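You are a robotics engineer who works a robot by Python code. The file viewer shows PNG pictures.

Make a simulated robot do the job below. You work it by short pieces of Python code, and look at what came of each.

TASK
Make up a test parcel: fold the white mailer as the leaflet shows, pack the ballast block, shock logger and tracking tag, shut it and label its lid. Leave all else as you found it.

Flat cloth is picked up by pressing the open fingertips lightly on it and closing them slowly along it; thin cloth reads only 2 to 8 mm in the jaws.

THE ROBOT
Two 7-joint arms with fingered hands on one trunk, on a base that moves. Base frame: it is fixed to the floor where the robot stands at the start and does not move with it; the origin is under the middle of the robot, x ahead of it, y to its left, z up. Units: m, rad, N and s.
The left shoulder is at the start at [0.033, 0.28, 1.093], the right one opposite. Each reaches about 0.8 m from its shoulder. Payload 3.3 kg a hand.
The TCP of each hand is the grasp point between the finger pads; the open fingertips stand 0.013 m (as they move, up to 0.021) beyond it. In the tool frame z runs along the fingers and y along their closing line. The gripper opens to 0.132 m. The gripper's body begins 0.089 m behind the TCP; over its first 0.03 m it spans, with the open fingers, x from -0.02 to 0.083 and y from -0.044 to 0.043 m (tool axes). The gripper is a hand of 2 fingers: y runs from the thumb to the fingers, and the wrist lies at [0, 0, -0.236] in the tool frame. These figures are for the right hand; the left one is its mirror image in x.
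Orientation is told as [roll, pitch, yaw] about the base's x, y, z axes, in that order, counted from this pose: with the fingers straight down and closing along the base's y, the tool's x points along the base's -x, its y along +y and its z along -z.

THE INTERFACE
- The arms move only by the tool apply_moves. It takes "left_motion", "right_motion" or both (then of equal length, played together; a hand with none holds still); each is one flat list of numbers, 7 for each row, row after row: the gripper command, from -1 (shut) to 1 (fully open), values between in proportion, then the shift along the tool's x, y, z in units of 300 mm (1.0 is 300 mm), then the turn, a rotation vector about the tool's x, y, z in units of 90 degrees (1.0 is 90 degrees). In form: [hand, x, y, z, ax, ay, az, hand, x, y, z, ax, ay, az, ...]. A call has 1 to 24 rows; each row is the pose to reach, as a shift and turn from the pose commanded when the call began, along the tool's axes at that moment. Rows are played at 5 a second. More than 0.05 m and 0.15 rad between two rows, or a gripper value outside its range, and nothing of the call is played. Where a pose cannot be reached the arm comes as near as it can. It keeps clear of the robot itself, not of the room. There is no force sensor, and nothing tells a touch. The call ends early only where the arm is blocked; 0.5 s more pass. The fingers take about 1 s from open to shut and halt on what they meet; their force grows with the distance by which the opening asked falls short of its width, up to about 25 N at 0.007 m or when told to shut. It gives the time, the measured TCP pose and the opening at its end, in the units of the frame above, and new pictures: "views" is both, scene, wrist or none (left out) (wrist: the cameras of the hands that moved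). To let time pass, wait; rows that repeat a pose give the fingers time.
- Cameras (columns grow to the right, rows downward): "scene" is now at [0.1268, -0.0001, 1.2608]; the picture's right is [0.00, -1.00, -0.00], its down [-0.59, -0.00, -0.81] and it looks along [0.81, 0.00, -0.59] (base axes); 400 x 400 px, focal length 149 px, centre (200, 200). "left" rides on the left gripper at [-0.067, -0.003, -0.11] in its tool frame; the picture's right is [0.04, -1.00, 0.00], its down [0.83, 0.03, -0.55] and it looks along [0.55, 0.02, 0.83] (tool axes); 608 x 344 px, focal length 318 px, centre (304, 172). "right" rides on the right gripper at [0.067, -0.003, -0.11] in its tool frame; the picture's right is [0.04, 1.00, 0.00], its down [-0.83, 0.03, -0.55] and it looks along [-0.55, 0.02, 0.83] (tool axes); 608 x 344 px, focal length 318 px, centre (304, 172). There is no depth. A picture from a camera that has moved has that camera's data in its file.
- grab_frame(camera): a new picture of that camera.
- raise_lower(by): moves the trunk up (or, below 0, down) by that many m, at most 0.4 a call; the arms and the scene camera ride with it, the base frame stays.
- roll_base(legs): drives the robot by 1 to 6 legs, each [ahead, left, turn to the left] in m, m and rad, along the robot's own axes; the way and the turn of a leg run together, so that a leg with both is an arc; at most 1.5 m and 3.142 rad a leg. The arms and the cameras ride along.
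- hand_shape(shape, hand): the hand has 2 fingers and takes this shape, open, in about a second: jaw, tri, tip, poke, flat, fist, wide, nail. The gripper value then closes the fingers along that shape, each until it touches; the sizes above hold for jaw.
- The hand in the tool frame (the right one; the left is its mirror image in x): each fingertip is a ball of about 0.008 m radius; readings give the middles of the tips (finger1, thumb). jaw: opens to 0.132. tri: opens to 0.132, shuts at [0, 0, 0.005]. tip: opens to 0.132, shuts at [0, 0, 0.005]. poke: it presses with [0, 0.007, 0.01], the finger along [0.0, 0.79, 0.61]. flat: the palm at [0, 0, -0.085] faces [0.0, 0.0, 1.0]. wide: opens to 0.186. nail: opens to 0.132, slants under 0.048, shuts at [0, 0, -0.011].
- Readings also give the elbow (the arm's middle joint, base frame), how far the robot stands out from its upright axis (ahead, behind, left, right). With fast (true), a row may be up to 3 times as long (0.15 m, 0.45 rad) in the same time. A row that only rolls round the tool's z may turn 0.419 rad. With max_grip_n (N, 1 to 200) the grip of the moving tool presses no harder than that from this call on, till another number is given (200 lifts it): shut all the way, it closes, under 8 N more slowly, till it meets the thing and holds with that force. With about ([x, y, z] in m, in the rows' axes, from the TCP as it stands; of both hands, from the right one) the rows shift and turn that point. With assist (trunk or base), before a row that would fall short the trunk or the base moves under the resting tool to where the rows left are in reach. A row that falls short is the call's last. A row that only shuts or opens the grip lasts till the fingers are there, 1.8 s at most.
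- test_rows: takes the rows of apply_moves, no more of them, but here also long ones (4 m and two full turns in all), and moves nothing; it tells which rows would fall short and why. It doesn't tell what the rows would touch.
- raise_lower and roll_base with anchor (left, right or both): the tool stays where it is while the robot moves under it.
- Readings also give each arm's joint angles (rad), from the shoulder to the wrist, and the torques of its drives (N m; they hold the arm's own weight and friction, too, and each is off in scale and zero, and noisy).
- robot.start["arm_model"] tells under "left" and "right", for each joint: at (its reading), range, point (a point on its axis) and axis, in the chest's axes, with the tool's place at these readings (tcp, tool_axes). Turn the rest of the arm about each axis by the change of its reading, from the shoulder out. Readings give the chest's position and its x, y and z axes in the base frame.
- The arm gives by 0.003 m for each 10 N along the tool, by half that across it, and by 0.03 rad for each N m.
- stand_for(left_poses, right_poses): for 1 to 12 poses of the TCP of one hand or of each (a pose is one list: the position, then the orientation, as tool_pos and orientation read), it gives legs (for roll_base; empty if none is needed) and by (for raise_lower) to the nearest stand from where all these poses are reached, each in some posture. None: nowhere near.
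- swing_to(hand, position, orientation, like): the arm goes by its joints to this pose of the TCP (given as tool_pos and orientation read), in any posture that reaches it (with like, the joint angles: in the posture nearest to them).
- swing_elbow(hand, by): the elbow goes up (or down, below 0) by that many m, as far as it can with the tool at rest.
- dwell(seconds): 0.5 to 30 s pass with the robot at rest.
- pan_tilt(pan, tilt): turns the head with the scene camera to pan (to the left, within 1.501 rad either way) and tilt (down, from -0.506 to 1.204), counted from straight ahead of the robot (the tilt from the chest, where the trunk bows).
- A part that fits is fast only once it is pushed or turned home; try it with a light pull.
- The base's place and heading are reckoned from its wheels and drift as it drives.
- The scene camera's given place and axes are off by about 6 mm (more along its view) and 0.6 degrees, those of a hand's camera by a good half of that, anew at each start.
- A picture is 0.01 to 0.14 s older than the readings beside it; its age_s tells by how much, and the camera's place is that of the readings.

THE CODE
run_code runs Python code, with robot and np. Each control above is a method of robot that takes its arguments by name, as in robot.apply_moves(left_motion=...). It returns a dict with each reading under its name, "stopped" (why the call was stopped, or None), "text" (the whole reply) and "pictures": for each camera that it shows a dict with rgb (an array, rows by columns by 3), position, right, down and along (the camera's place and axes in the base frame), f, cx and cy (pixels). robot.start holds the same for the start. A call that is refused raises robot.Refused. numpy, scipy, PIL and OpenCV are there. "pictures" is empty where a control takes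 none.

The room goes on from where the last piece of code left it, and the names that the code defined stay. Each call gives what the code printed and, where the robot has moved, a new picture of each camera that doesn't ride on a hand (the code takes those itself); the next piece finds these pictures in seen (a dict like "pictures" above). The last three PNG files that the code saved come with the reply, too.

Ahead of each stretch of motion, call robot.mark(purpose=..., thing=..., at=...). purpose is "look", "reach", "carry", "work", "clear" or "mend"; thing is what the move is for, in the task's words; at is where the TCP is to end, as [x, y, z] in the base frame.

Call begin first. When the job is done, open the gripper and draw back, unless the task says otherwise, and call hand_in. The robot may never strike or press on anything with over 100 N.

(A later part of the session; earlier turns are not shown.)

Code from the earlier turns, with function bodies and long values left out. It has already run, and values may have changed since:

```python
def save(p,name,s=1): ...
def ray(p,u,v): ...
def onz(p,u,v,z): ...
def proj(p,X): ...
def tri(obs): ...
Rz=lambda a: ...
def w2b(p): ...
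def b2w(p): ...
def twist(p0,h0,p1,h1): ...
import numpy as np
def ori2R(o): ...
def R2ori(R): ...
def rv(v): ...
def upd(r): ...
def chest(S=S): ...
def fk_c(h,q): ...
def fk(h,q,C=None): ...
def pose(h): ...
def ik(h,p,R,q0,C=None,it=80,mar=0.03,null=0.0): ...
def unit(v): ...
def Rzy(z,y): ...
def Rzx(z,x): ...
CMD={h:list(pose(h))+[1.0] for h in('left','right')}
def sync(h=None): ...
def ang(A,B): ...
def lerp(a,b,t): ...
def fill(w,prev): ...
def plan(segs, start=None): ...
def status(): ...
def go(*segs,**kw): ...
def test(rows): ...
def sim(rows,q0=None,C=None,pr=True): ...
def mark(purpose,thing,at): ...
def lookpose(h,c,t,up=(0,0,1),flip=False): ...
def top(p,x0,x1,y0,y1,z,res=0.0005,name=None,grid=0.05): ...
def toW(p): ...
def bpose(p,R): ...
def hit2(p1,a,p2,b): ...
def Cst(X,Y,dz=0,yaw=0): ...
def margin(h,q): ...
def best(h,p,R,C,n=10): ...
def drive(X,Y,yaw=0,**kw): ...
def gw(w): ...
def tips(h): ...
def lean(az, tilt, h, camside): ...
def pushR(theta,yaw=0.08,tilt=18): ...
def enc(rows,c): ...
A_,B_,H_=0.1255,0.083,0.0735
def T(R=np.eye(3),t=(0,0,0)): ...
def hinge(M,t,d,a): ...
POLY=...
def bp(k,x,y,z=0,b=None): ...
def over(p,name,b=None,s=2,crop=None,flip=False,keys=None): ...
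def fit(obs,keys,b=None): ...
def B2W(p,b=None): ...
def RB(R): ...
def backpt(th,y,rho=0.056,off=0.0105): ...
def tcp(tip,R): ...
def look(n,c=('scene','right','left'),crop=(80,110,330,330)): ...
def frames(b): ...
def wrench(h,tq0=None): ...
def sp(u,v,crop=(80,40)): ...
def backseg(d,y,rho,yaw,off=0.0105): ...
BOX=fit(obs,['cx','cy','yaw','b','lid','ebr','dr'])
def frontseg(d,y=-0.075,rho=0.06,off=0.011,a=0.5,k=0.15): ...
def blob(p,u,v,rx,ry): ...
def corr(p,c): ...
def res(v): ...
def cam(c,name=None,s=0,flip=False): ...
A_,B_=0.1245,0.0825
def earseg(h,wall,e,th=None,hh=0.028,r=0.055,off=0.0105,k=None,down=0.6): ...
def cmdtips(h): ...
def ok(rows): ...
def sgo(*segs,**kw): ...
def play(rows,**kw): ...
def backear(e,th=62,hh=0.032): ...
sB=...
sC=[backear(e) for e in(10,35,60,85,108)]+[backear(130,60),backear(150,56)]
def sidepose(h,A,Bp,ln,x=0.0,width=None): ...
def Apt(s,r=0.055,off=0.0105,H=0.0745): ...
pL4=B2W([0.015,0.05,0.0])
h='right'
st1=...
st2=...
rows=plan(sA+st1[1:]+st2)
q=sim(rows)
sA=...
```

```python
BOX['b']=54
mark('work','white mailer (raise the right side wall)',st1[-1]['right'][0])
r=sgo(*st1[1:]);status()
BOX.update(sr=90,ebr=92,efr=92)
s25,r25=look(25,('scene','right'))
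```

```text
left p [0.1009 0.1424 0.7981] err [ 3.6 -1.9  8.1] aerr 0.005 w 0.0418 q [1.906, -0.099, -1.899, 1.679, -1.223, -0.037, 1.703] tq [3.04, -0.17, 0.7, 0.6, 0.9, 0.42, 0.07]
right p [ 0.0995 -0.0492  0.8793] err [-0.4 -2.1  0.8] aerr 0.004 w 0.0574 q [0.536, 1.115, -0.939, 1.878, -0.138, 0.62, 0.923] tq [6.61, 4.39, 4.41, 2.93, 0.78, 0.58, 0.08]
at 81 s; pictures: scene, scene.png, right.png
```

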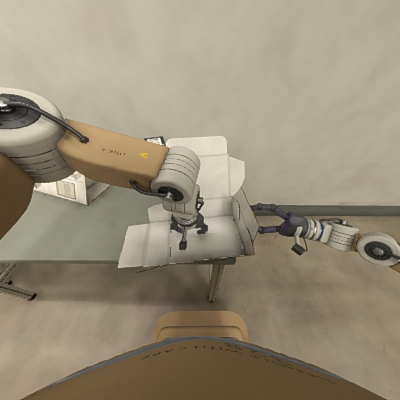

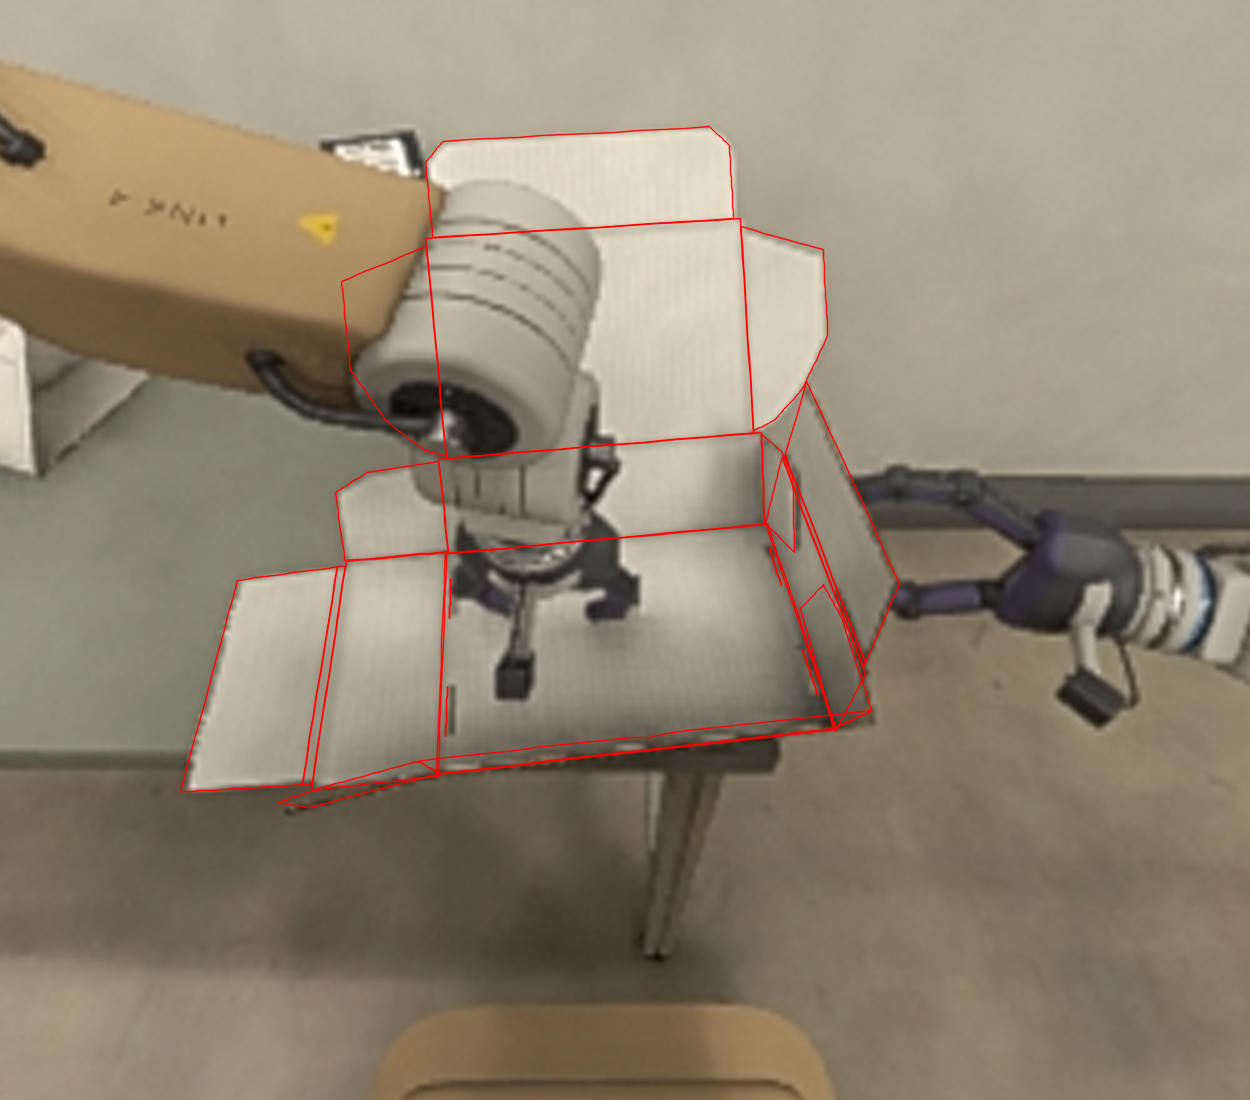

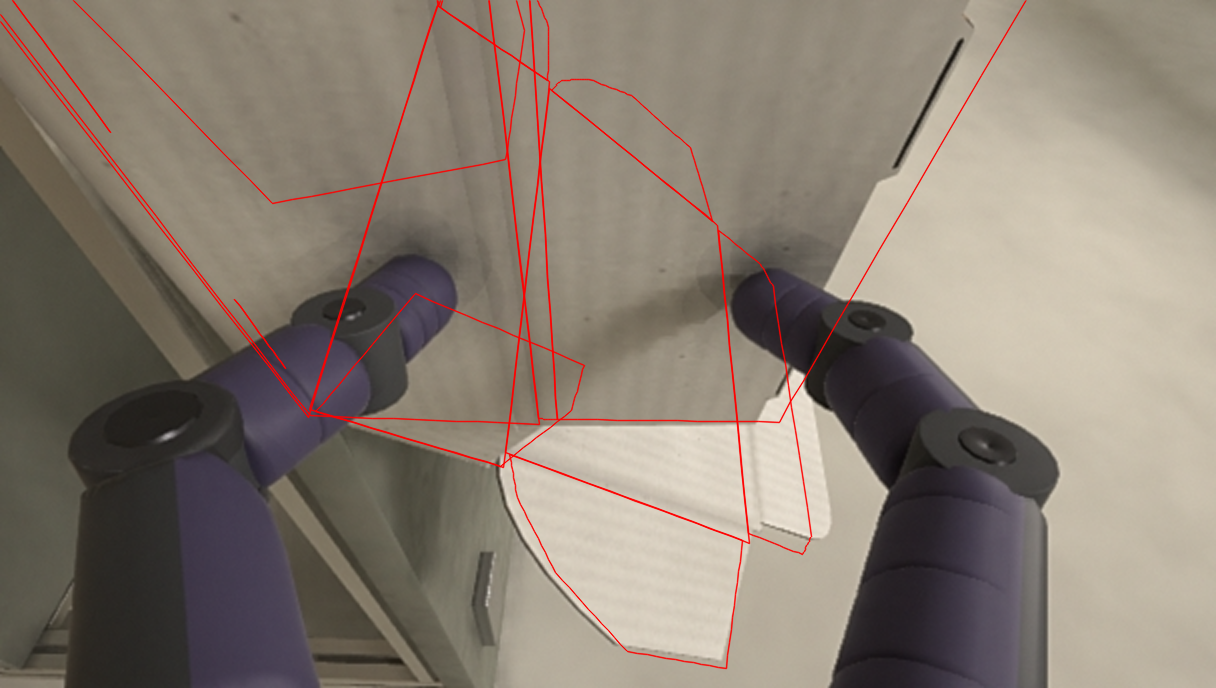

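```python
POLY['sl']=[(-.083,0),(-.083,.072),(.083,.072),(.083,0)];POLY['sr']=[(x,-y) for x,y in POLY['sl']]
def _fr(b):
    F={'base':T(Rz(b['yaw']),(b['cx'],b['cy'],b['z']))}
    F['f']=hinge(F['base'],(-B_,0,0),(-1,0,0),b['f']);F['b']=hinge(F['base'],(B_,0,0),(1,0,0),b['b'])
    F['lid']=hinge(F['b'],(H_,0,0),(1,0,0),b['lid']);F['tuck']=hinge(F['lid'],(0.162,0,0),(1,0,0),b['tuck'])
    for s,n in((1,'l'),(-1,'r')):
        F['ef'+n]=hinge(F['f'],(0,s*0.122,0),(0,s,0),b['ef'+n]);F['eb'+n]=hinge(F['b'],(0,s*0.122,0),(0,s,0),b['eb'+n])
        F['d'+n]=hinge(F['lid'],(0,s*0.116,0),(0,s,0),b['d'+n])
        F['s'+n]=hinge(F['base'],(0,s*A_,0),(0,s,0),b['s'+n]);F['p'+n]=hinge(F['s'+n],(0,s*0.072,0),(0,s,0),b['p'+n]);F['i'+n]=hinge(F['p'+n],(0,s*0.006,0),(0,s,0),b['i'+n])
    return F
def holdR(z,y=-0.035,x=0.015): 
    w=-y-A_;return sidepose('right',(w-0.03,z),(w+0.03,z),0.26,x=x)
eL=earseg('left','f',-32,r=0.058,hh=0.03)['left']
pl0=CMD['left'][0]
segs=[dict(**sidepose('right',(0.07,0.13),(0.07,0.06),0.45)),
 dict(**sidepose('right',(0.135,0.145),(0.14,0.078),0.45),left=(pl0+[0,0.01,0.05],None,-1)),
 dict(**sidepose('right',(0.075,0.185),(0.125,0.15),0.35),left=(B2W([-0.03,0.15,0.11]),lerp(CMD['left'],[0,eL[1],0],0.45)[1])),
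 dict(**holdR(0.13,-0.09),left=(B2W([-0.135,0.18,0.10]),eL[1])),
 dict(**holdR(0.03),left=eL),dict(**holdR(0.016),v=0.02),dict(**holdR(0.003),v=0.007)]
sE=[earseg('left','f',e) for e in(-8,20,48,75,100)]+[earseg('left','f',124,th=71),earseg('left','f',147,th=68)]
rows=plan(segs+sE);q=sim(rows);print(ok(rows));print(np.round(q['left'][::4],2))
mark('reach','white mailer (right hand on the base, left hand to the left front ear)',holdR(0.003)['right'][0])
r=sgo(*segs);status()
BOX.update(sr=47,ebr=75,efr=75)
s26,r26,l26=look(26)
```

```text
right maxerr 0.0001 at 12/29 qend [ 1.83 -0.   -1.84  1.7  -1.28 -0.1   1.59]
left maxerr 0.0637 at 15/29 qend [ 1.6   0.87 -1.99  2.32 -0.29 -0.23  0.97]
left hand would fall short: row 10, 11, 12, 13, 14, 15, 16, 17, 18, 19, 20, 21 (row 10: joint 4 at its end (1 is at the shoulder); short by 0.015 m and 0.07 rad; another posture of the arm reaches the last pose; with assist the robot looks for a place from which the rows are in reach)
left fingertips at the last pose, as now bent (base frame): [[0.441, 0.54, 0.843], [0.481, 0.549, 0.799]]
right fingertips at the last pose, as now bent (base frame): [[0.447, 0.44, 0.786], [0.39, 0.392, 0.787]]
False
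[[ 1.88 -0.1  -1.91  1.67 -1.21 -0.04  1.69]
 [ 2.    0.06 -1.8   1.87 -1.25  0.01  1.74]
 [ 2.02  0.48 -1.72  2.31 -1.15 -0.11  1.81]
 [ 2.45  0.76 -2.54  2.48 -0.28 -0.11  1.43]
 [ 1.81  1.39 -2.54  2.48 -0.01  0.01  0.55]
 [ 1.5   1.24 -2.54  2.48  0.27 -0.2   0.34]
 [ 1.51  1.27 -2.07  2.44 -0.15 -0.19  0.72]
 [ 1.6   0.87 -1.99  2.32 -0.29 -0.23  0.97]]
left hand would fall short: row 12, 13, 14, 15, 16, 17, 18, 19, 20, 21, 22 (row 12: joint 4 at its end (1 is at the shoulder); short by 0.015 m and 0.07 rad; the last pose is in reach with the trunk moved by 0.05 m; with assist the robot looks for a place from which the rows are in reach)
left fingertips at the last pose, as now bent (base frame): [[0.46, 0.647, 0.822], [0.496, 0.661, 0.776]]
right fingertips at the last pose, as now bent (base frame): [[0.447, 0.44, 0.786], [0.39, 0.392, 0.787]]
Traceback (most recent call last):
  File "code46", line 24, in <module>
    r=sgo(*segs);status()
  File "code41", line 18, in sgo
    if not ok(rows): raise RuntimeError('not in reach')
                     ^^^^^^^^^^^^^^^^^^^^^^^^^^^^^^^^^^
RuntimeError: not in reach
at 81 s; pictures: scene
```

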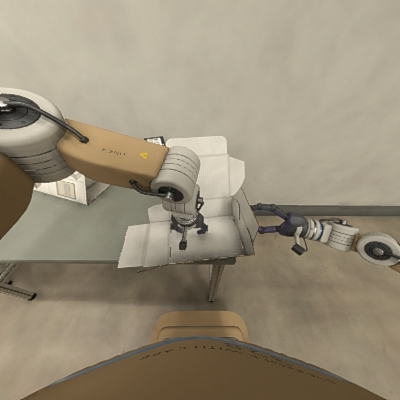

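```python
ReL=RB(Rzx([-0.12,-0.85,-0.5],[1,0,0.0]))
def frontearL(e,th=74,hh=0.03):
    p,R=earseg('left','f',e,th=th,hh=hh)['left'];tip=p+R[:,2]*0.005
    return dict(left=(tcp(tip,ReL),ReL))
segs=[dict(**sidepose('right',(0.07,0.13),(0.07,0.06),0.45)),
 dict(**sidepose('right',(0.135,0.145),(0.14,0.078),0.45),left=(pl0+[0,0.01,0.025],None,-1)),
 dict(**sidepose('right',(0.075,0.185),(0.125,0.15),0.35),left=(B2W([-0.01,0.15,0.055]),lerp(CMD['left'],[0,ReL,0],0.55)[1])),
 dict(**holdR(0.13,-0.09),left=(B2W([-0.06,0.225,0.045]),ReL)),
 dict(**holdR(0.045),left=(B2W([-0.128,0.225,0.034]),)),dict(**holdR(0.016),left=(B2W([-0.128,0.185,0.03]),),v=0.025),dict(**holdR(0.003),v=0.007)]
sE=[frontearL(e) for e in(-8,20,48,75,100)]+[frontearL(124,th=72),frontearL(147,th=69)]
rows=plan(segs+sE);q=sim(rows);print(ok(rows));print(np.round(q['left'][::4],2))
r=sgo(*segs);status()
BOX.update(sr=47,ebr=75,efr=75)
s26,r26,l26=look(26)
```

```text
right maxerr 0.0001 at 12/30 qend [ 1.83 -0.   -1.84  1.7  -1.28 -0.1   1.59]
left maxerr 0.0002 at 3/30 qend [ 1.45  0.9  -1.81  2.08 -0.36  0.22  1.16]
True
[[ 1.88 -0.1  -1.91  1.67 -1.21 -0.04  1.69]
 [ 1.93  0.08 -1.85  1.83 -1.19 -0.03  1.69]
 [ 1.85  0.6  -1.79  2.09 -0.96 -0.    1.48]
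 [ 1.68  1.06 -1.8   2.15 -0.7   0.25  1.13]
 [ 1.49  1.35 -1.87  2.13 -0.5   0.54  0.88]
 [ 1.41  1.31 -1.92  2.3  -0.39  0.31  0.91]
 [ 1.45  1.22 -1.88  2.15 -0.41  0.41  0.96]
 [ 1.47  0.94 -1.81  2.04 -0.38  0.31  1.14]]
left p [-0.0568  0.2611  0.8117] err [ 1.9 -2.9 -1.8] aerr 0.004 w 0.0 q [1.426, 1.299, -1.95, 2.32, -0.377, 0.276, 0.911] tq [6.41, 2.07, 5.02, 3.02, 0.82, 0.38, 0.06]
right p [0.1049 0.0607 0.7968] err [0.2 1.1 5.5] aerr 0.010 w 0.045 q [1.941, -0.024, -1.955, 1.758, -1.159, -0.035, 1.676] tq [5.6, -0.95, 0.35, -1.36, -0.02, 0.44, 0.07]
at 87 s; pictures: scene, scene.png, right.png, left.png
```

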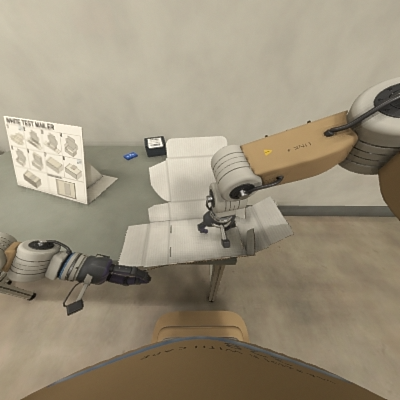

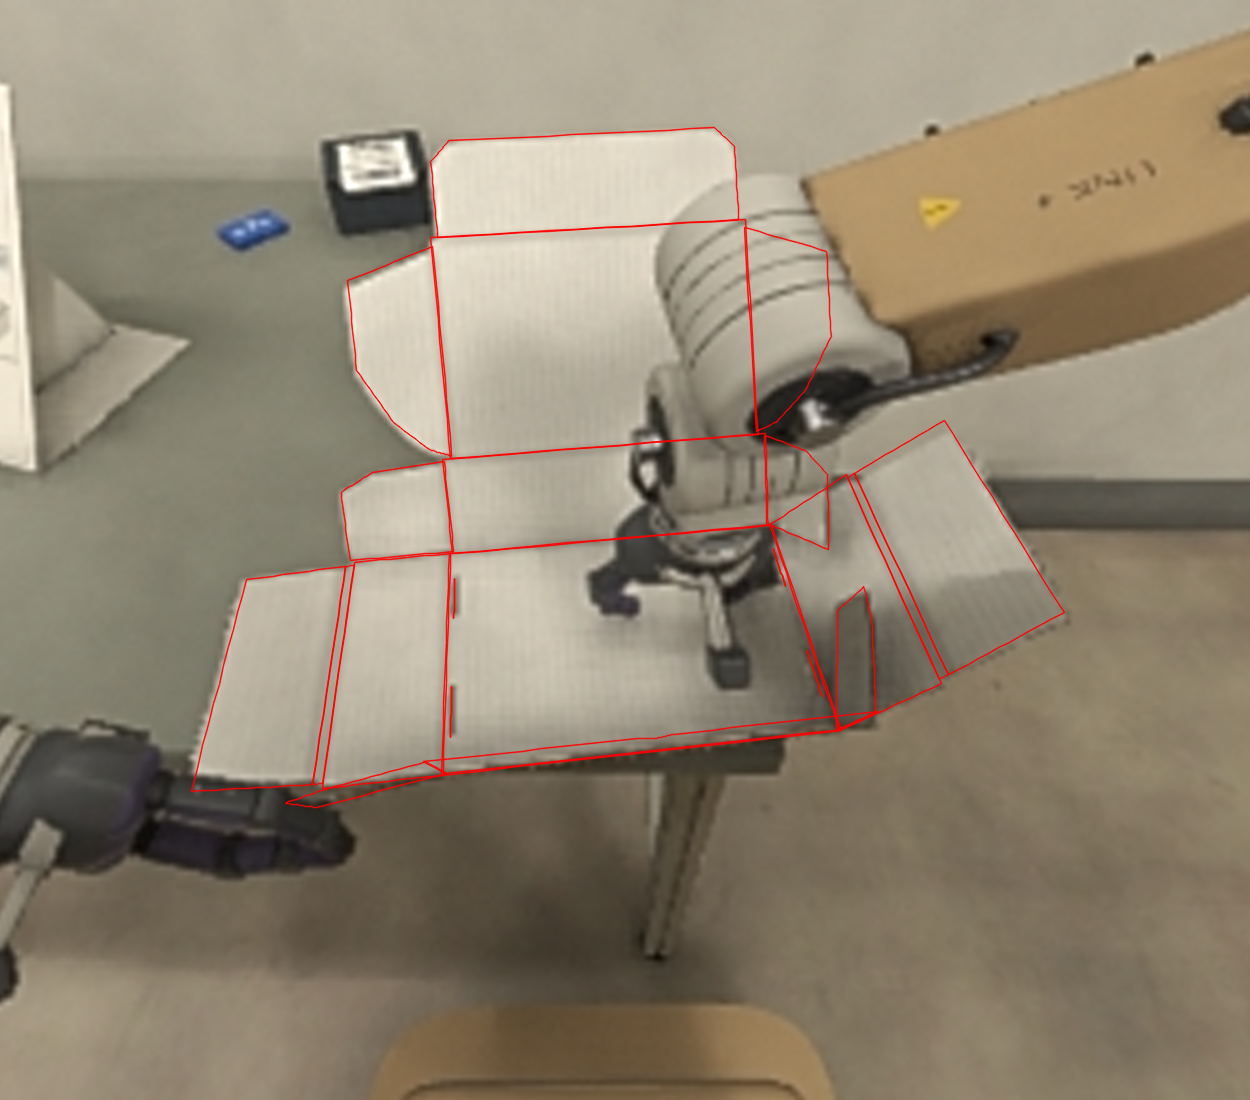

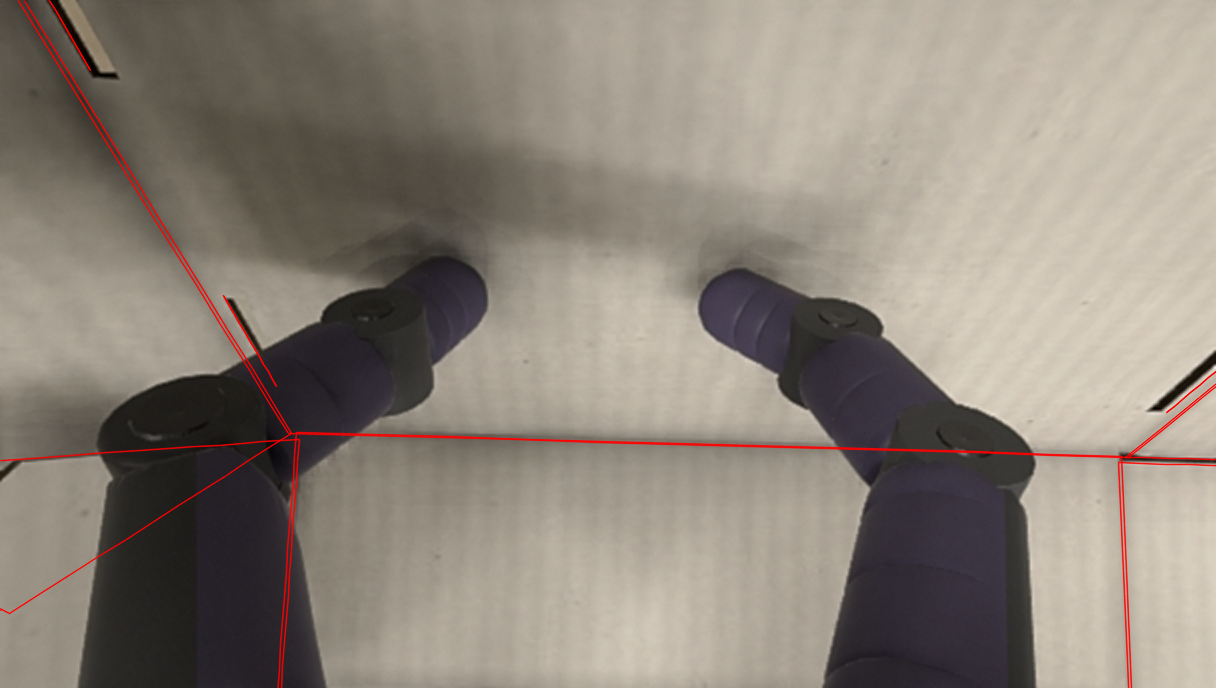

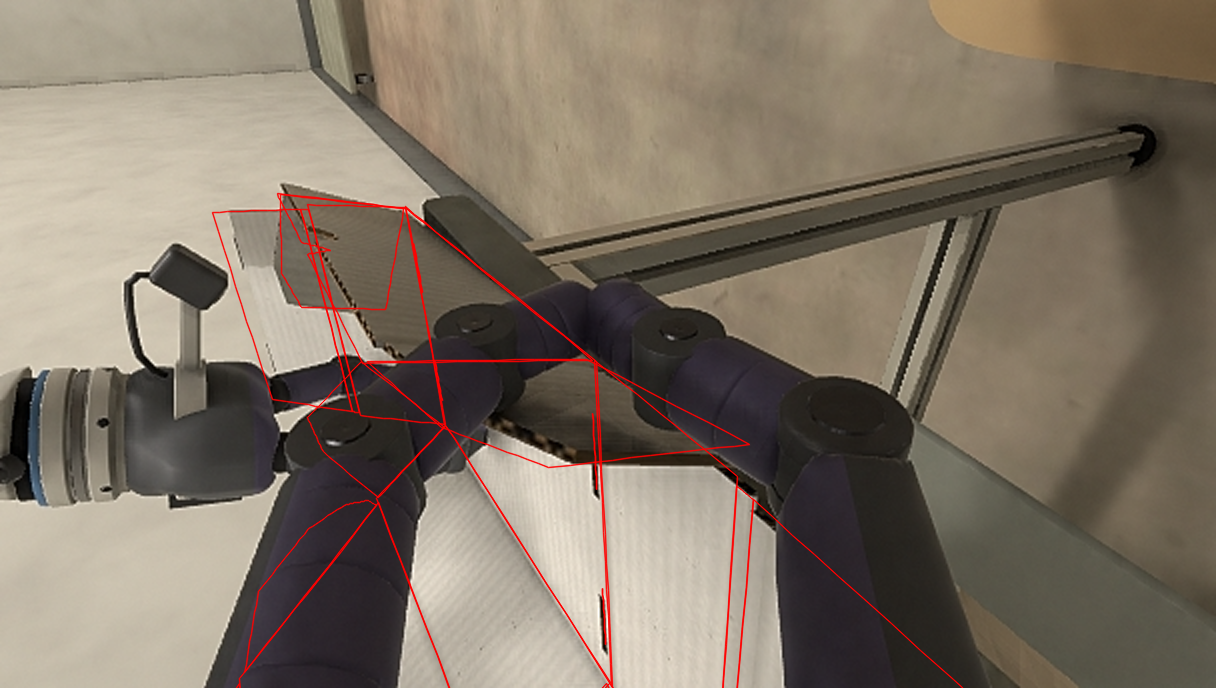

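```python
BOX.update(f=71,sr=43)
sE=[frontearL(e,72) for e in(-5,20,48,75,100)]+[frontearL(124,th=71,hh=0.028),frontearL(146,th=69,hh=0.026)]
Re0L=RB(Rzx([0.15,-0.87,-0.45],[1,0,-0.3]))
def backearL(e,th=55,hh=0.03):
    p,R=earseg('left','b',e,th=th,hh=hh)['left'];tip=p+R[:,2]*0.005
    R=lerp([p,Re0L,0],[p,R,0],float(np.clip((e-20)/110,0,1))*0.7)[1]
    return dict(left=(tcp(tip,R),R))
sB=[frontearL(118,72,0.03),dict(left=(B2W([0.005,0.165,0.05]),)),dict(left=(B2W([0.07,0.224,0.048]),Re0L)),dict(left=(B2W([0.135,0.22,0.034]),)),dict(left=(B2W([0.135,0.185,0.032]),))]
sC=[backearL(e,hh=0.036) for e in(8,35)]+[backearL(60,hh=0.028),backearL(85,hh=0.022),backearL(108,hh=0.02),backearL(128,54,0.02),backearL(146,53,0.02)]
rows=plan(sE+sB+sC);q=sim(rows);print(ok(rows));print(np.round(q['left'][::4],2))
mark('work','white mailer (fold in the left front ear)',sE[-1]['left'][0])
r=sgo(*sE)
mark('reach','white mailer (left back ear)',sB[-1]['left'][0])
r=sgo(*sB);status()
BOX.update(efl=70)
s27,l27=look(27,('scene','left'))
```

```text
left maxerr 0.0001 at 14/23 qend [ 1.52  0.66 -1.78  1.51 -0.49  0.58  1.55]
True
[[ 1.44  1.24 -1.94  2.23 -0.37  0.33  0.93]
 [ 1.5   0.99 -1.85  2.03 -0.38  0.36  1.11]
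 [ 1.52  0.98 -1.85  1.95 -0.4   0.44  1.09]
 [ 1.44  1.15 -1.8   1.77 -0.29  0.53  1.25]
 [ 1.4   0.96 -1.78  1.6  -0.25  0.5   1.27]
 [ 1.51  0.81 -1.78  1.65 -0.46  0.56  1.49]]
left p [0.204  0.2906 0.8144] err [ 1.  -0.2 -1.1] aerr 0.002 w 0.0 q [1.421, 0.897, -1.777, 1.461, -0.267, 0.586, 1.279] tq [12.19, 2.08, 6.92, 1.49, 1.07, 0.22, 0.05]
right p [0.1051 0.0606 0.797 ] err [0.4 1.  5.7] aerr 0.011 w 0.044 q [1.946, -0.024, -1.951, 1.763, -1.162, -0.033, 1.679] tq [5.1, -0.42, 0.39, -1.23, 0.15, 0.23, 0.02]
at 91 s; pictures: scene, scene.png, left.png
```

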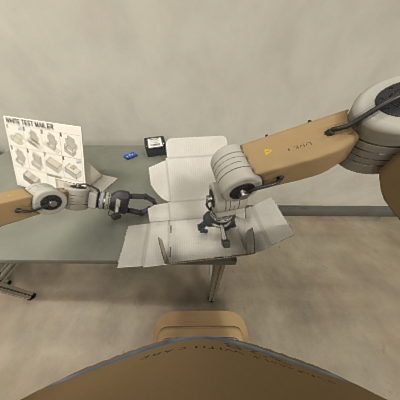

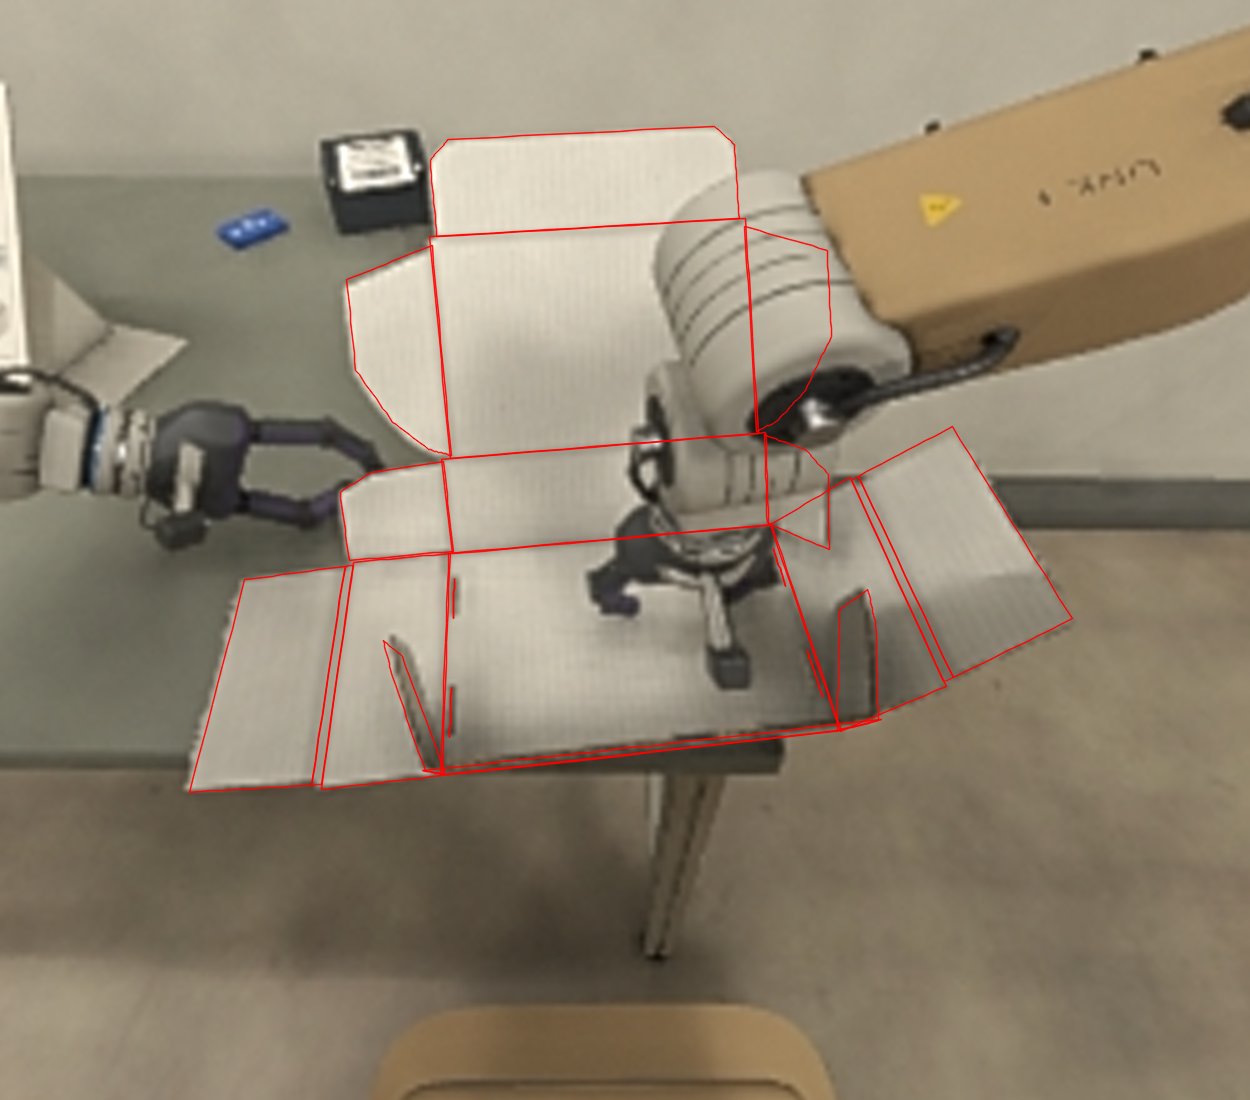

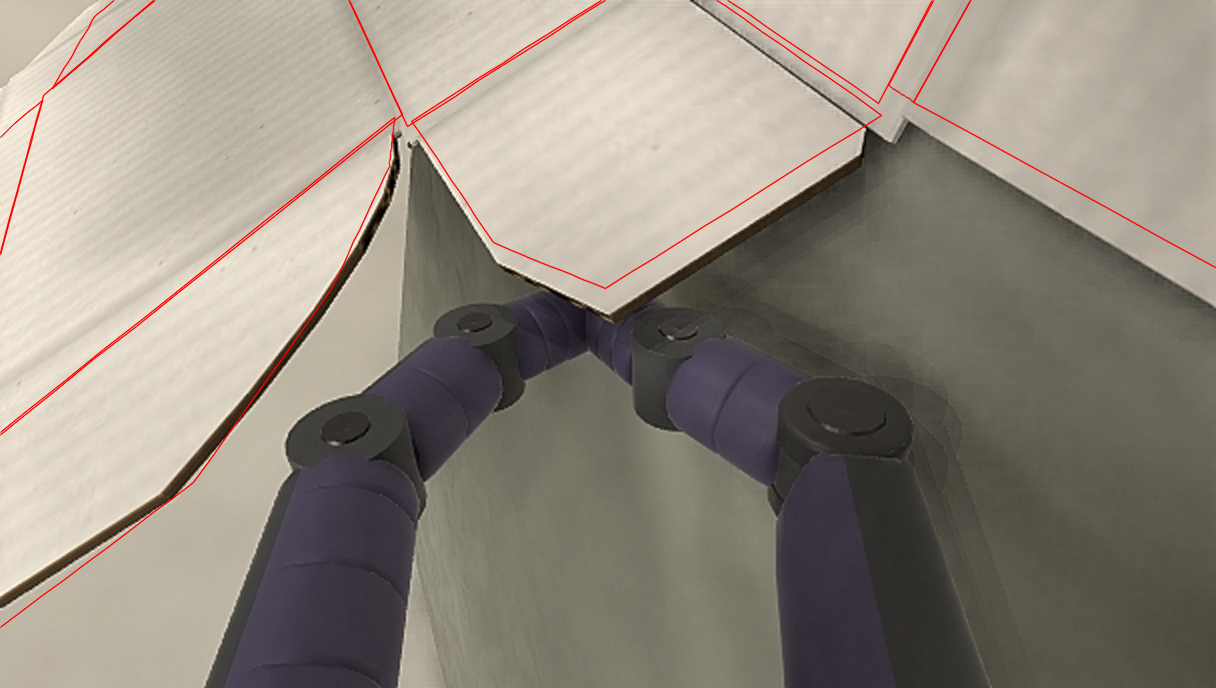

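```python
BOX['cy']+=0.0015
sC=[backearL(e,hh=0.036) for e in(8,35)]+[backearL(60,hh=0.028),backearL(85,hh=0.022),backearL(108,hh=0.02),backearL(128,54,0.02),backearL(146,53,0.02)]
mark('work','white mailer (fold in the left back ear)',sC[-1]['left'][0])
r=sgo(*sC);status()
BOX.update(ebl=145)
s28,l28=look(28,('scene','left'))
for tl,yw in((8,0),(15,0),(8,0.15),(8,-0.15)):
    Rh=RB(Rzx([np.sin(yw),-np.cos(np.radians(tl)),-np.sin(np.radians(tl))],[0,0,-1]))
    rows=plan([backearL(118,54,0.025),dict(left=(B2W([0.035,0.15,0.085]),)),dict(left=(B2W([0.01,0.14,0.125]),Rh)),dict(left=(B2W([0,0.12,0.08]),))]);q=sim(rows);print(ok(rows))
```

```text
left p [0.1442 0.1842 0.8249] err [ 2.1 -2.8 -1. ] aerr 0.003 w 0.0 q [1.518, 0.665, -1.761, 1.525, -0.504, 0.567, 1.553] tq [13.46, 1.34, 7.05, 1.3, 1.0, 0.18, 0.1]
right p [0.1051 0.061  0.7969] err [0.4 1.4 5.6] aerr 0.010 w 0.0446 q [1.948, -0.019, -1.948, 1.766, -1.159, -0.035, 1.679] tq [5.26, -0.99, 0.19, -1.53, -0.13, 0.29, 0.04]
left maxerr 0.0000 at 0/14 qend [ 1.06  1.03 -1.51  1.89 -0.12  0.55  2.55]
True
left maxerr 0.0000 at 0/14 qend [ 1.17  1.05 -1.55  1.95 -0.23  0.45  2.59]
True
left maxerr 0.0000 at 0/14 qend [ 1.01  1.09 -1.56  2.02  0.02  0.35  2.56]
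True
left maxerr 0.0000 at 0/14 qend [ 1.11  0.95 -1.48  1.73 -0.27  0.75  2.49]
True
at 93 s; pictures: scene, scene.png, left.png
```

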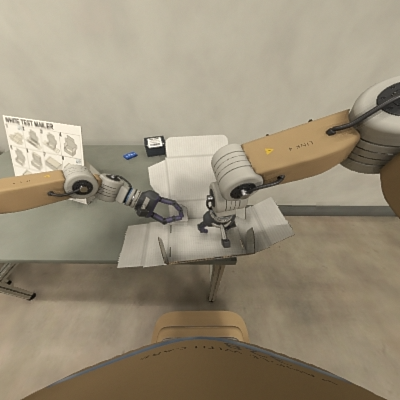

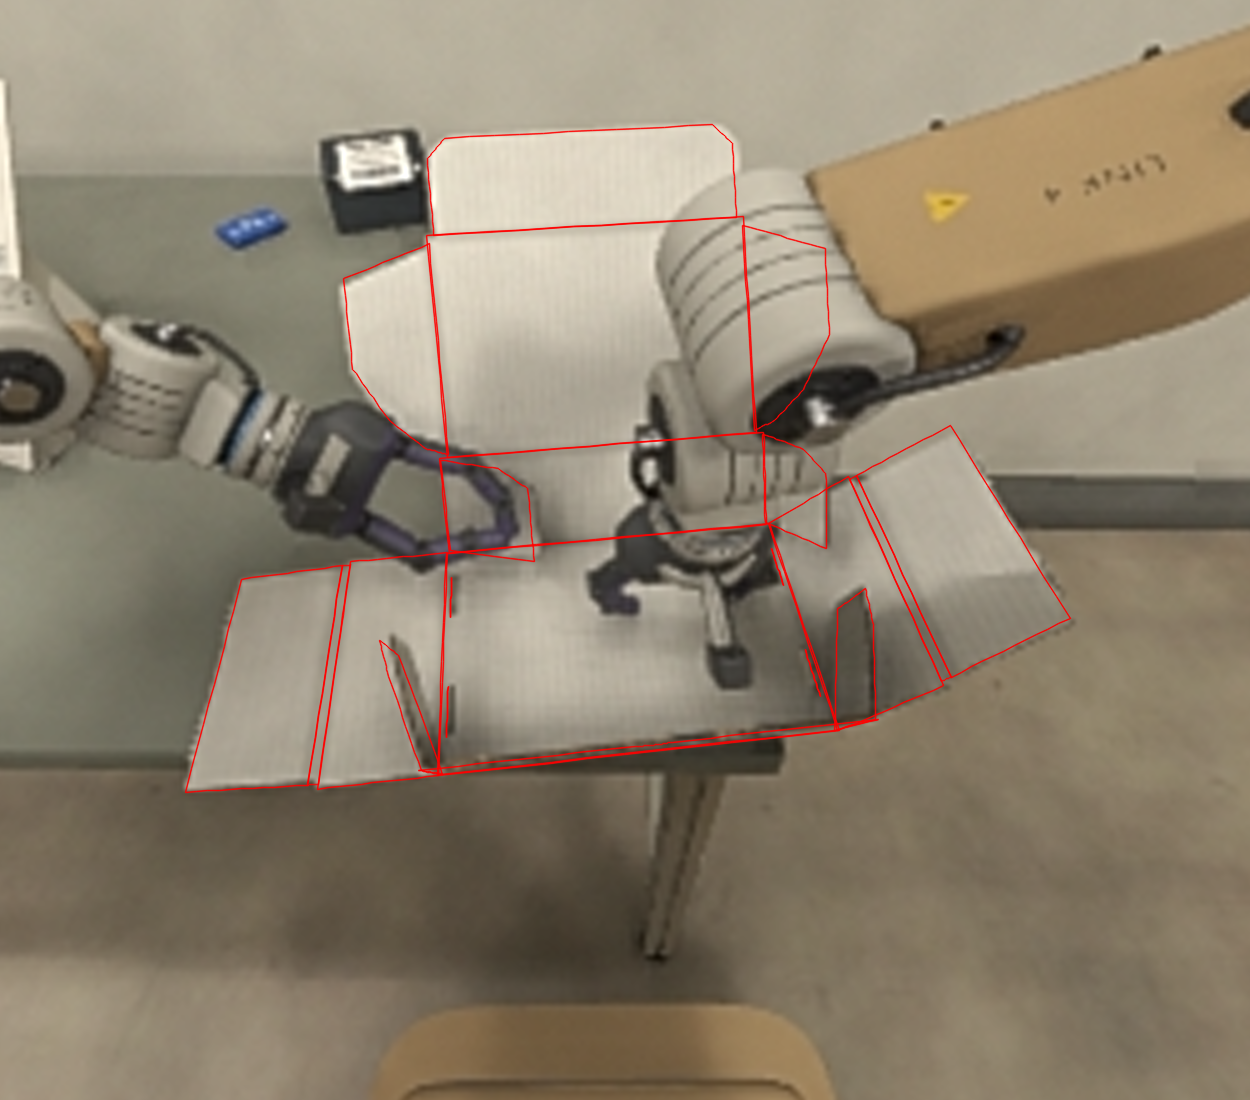

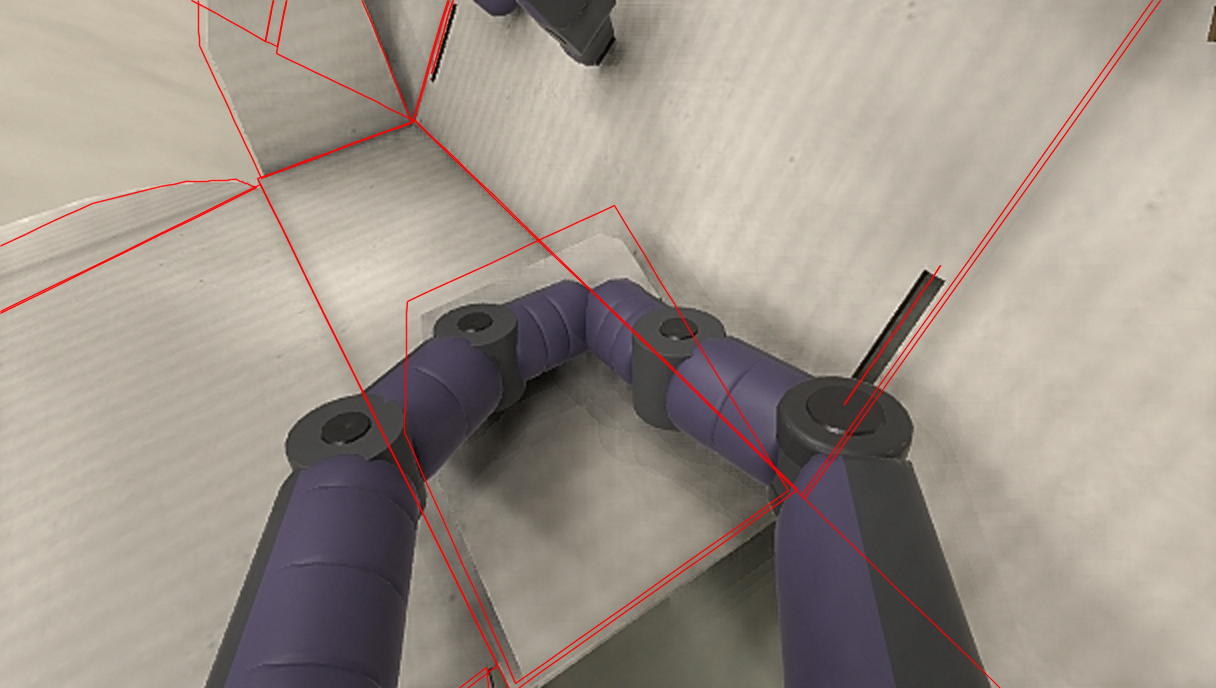

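```python
def earpress(fb,ff,w,y=0.115,tl=8):
    a=np.array([fb[0],0,fb[1]]);b=np.array([ff[0],0,ff[1]]);m=(a+b)/2
    z=np.array([0,-np.cos(np.radians(tl)),-np.sin(np.radians(tl))])
    R=Rzy(z,a-b)
    if R[2,0]>0: R=Rzy(z,b-a)
    return dict(left=(B2W(m+[0,y,-0.0035]),RB(R),gw(w)))
pre=earpress((0.076,0.107),(-0.062,0.102),0.108)
Rm=lerp(CMD['left'],[0,pre['left'][1],0],0.5)[1]
mark('reach','white mailer (left ears)',pre['left'][0])
r=sgo(backearL(118,54,0.025),dict(left=(B2W([0.03,0.15,0.085]),)),dict(left=(B2W([0.012,0.15,0.135]),Rm,gw(0.03))),dict(left=(pre['left'][0]+[0,0.01,0.02],pre['left'][1],pre['left'][2])),pre);status()
BOX.update(ebl=72,efl=72)
s29,l29=look(29,('scene','left'))
```

```text
left p [0.0843 0.2077 0.8835] err [ 1.5 -1.9 -1. ] aerr 0.004 w 0.1075 q [1.147, 1.03, -1.552, 1.913, -0.101, 0.527, 2.578] tq [9.81, 3.6, 6.43, 2.99, 1.08, 0.24, 0.02]
right p [0.1052 0.0606 0.797 ] err [0.5 1.  5.7] aerr 0.010 w 0.0443 q [1.946, -0.019, -1.95, 1.765, -1.159, -0.035, 1.677] tq [4.98, -1.26, 0.54, -1.32, 0.11, 0.25, 0.04]
at 96 s; pictures: scene, scene.png, left.png
```

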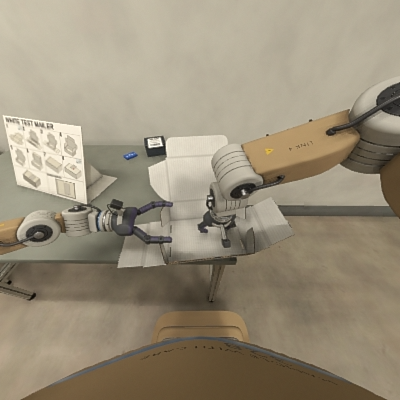

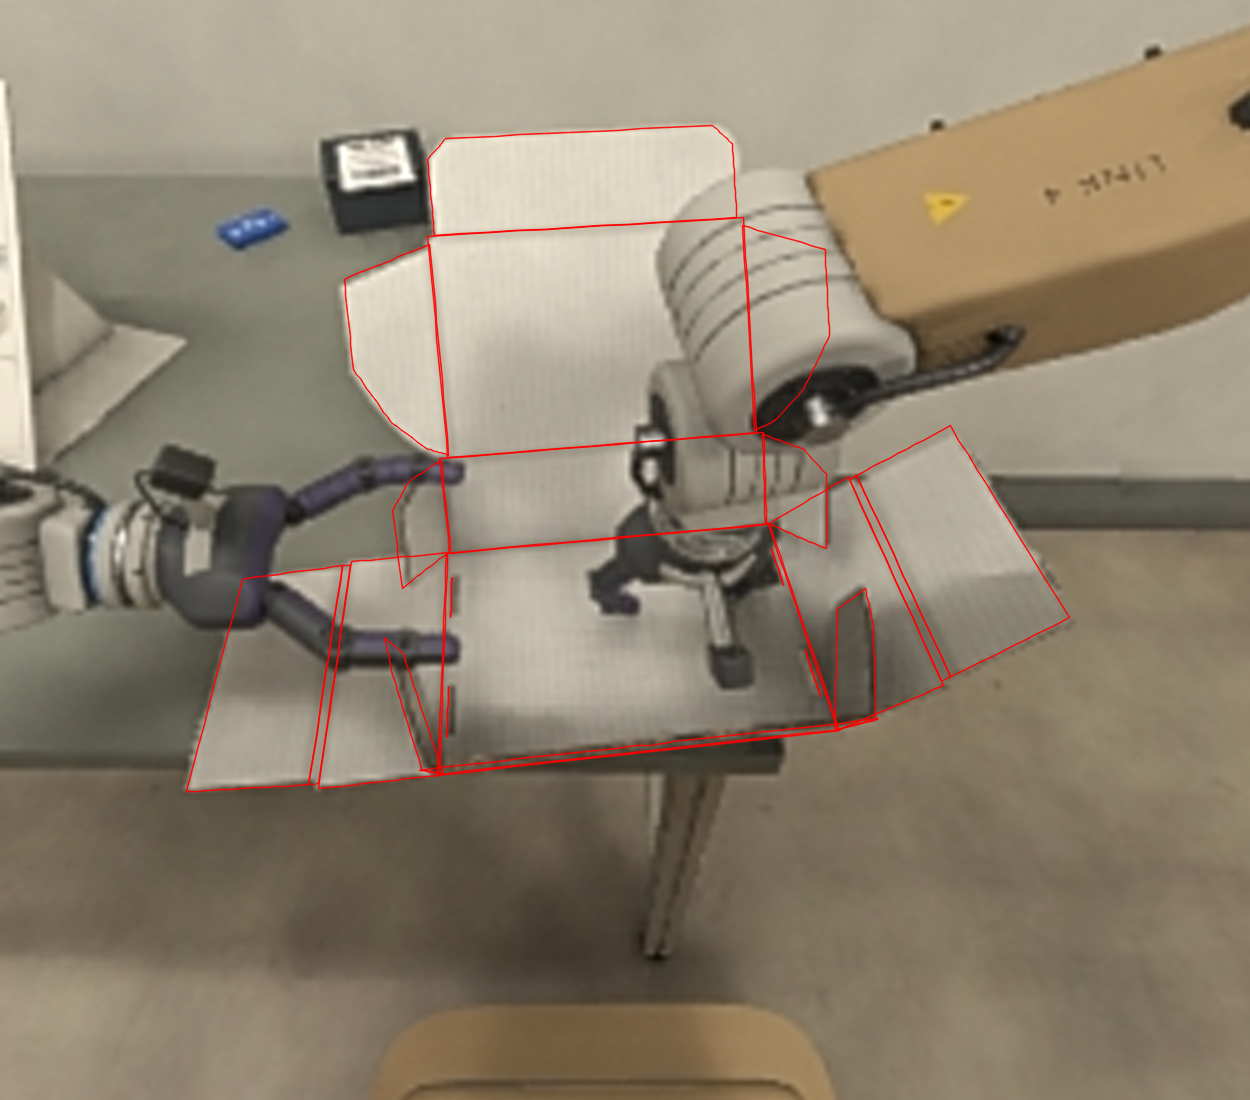

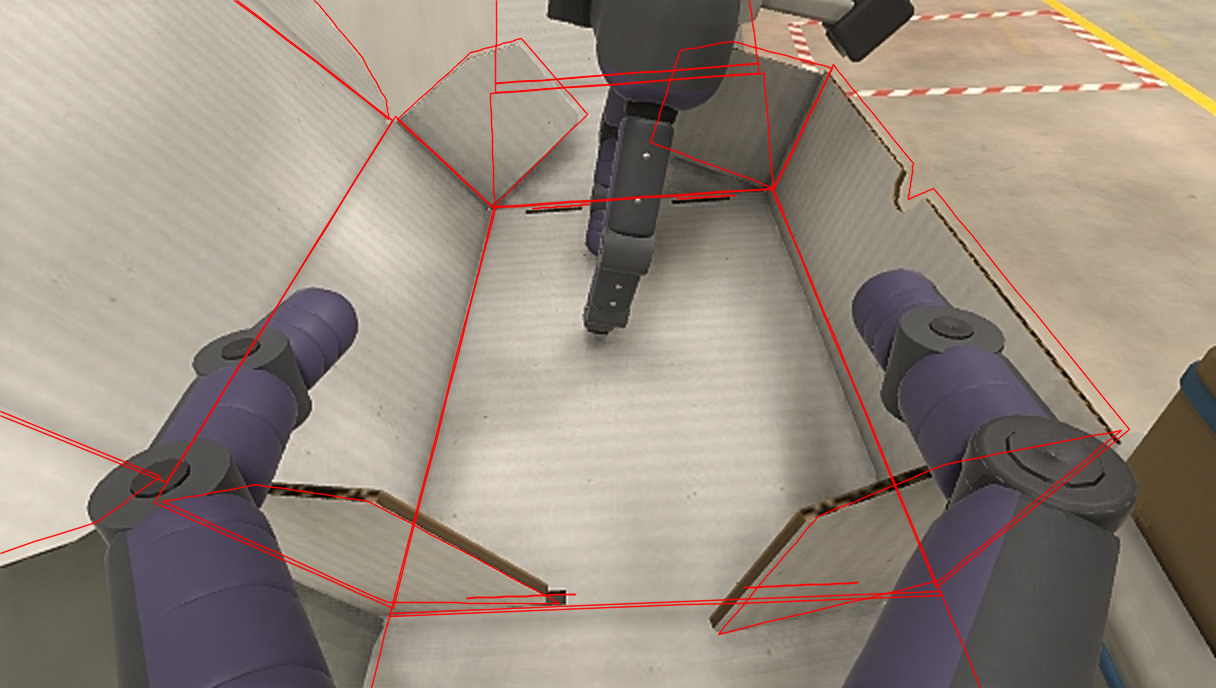

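```python
sp_=[earpress((0.076,0.093),(-0.062,0.088),0.108),earpress((0.065,0.089),(-0.056,0.085),0.088),earpress((0.053,0.085),(-0.049,0.081),0.066),earpress((0.042,0.080),(-0.043,0.078),0.046),earpress((0.032,0.074),(-0.037,0.074),0.028)]
for s_ in sp_: s_['n']=2
mark('work','white mailer (hold front and back walls upright by the left ears)',sp_[-1]['left'][0])
r=sgo(*sp_);status()
BOX.update(f=88,b=88,lid=0)
s30,l30=look(30,('scene','left'))
```

```text
left p [0.077 0.206 0.854] err [ 3.7 -2.7  0. ] aerr 0.013 w 0.0196 q [1.08, 1.012, -1.569, 1.885, -0.08, 0.525, 2.536] tq [7.52, 3.48, 4.24, 1.98, 0.0, -0.18, 0.13]
right p [0.1052 0.0608 0.797 ] err [0.5 1.2 5.7] aerr 0.010 w 0.0446 q [1.946, -0.019, -1.951, 1.759, -1.157, -0.033, 1.674] tq [5.29, -0.87, 0.45, -0.96, 0.01, 0.34, 0.08]
at 98 s; pictures: scene, scene.png, left.png
```

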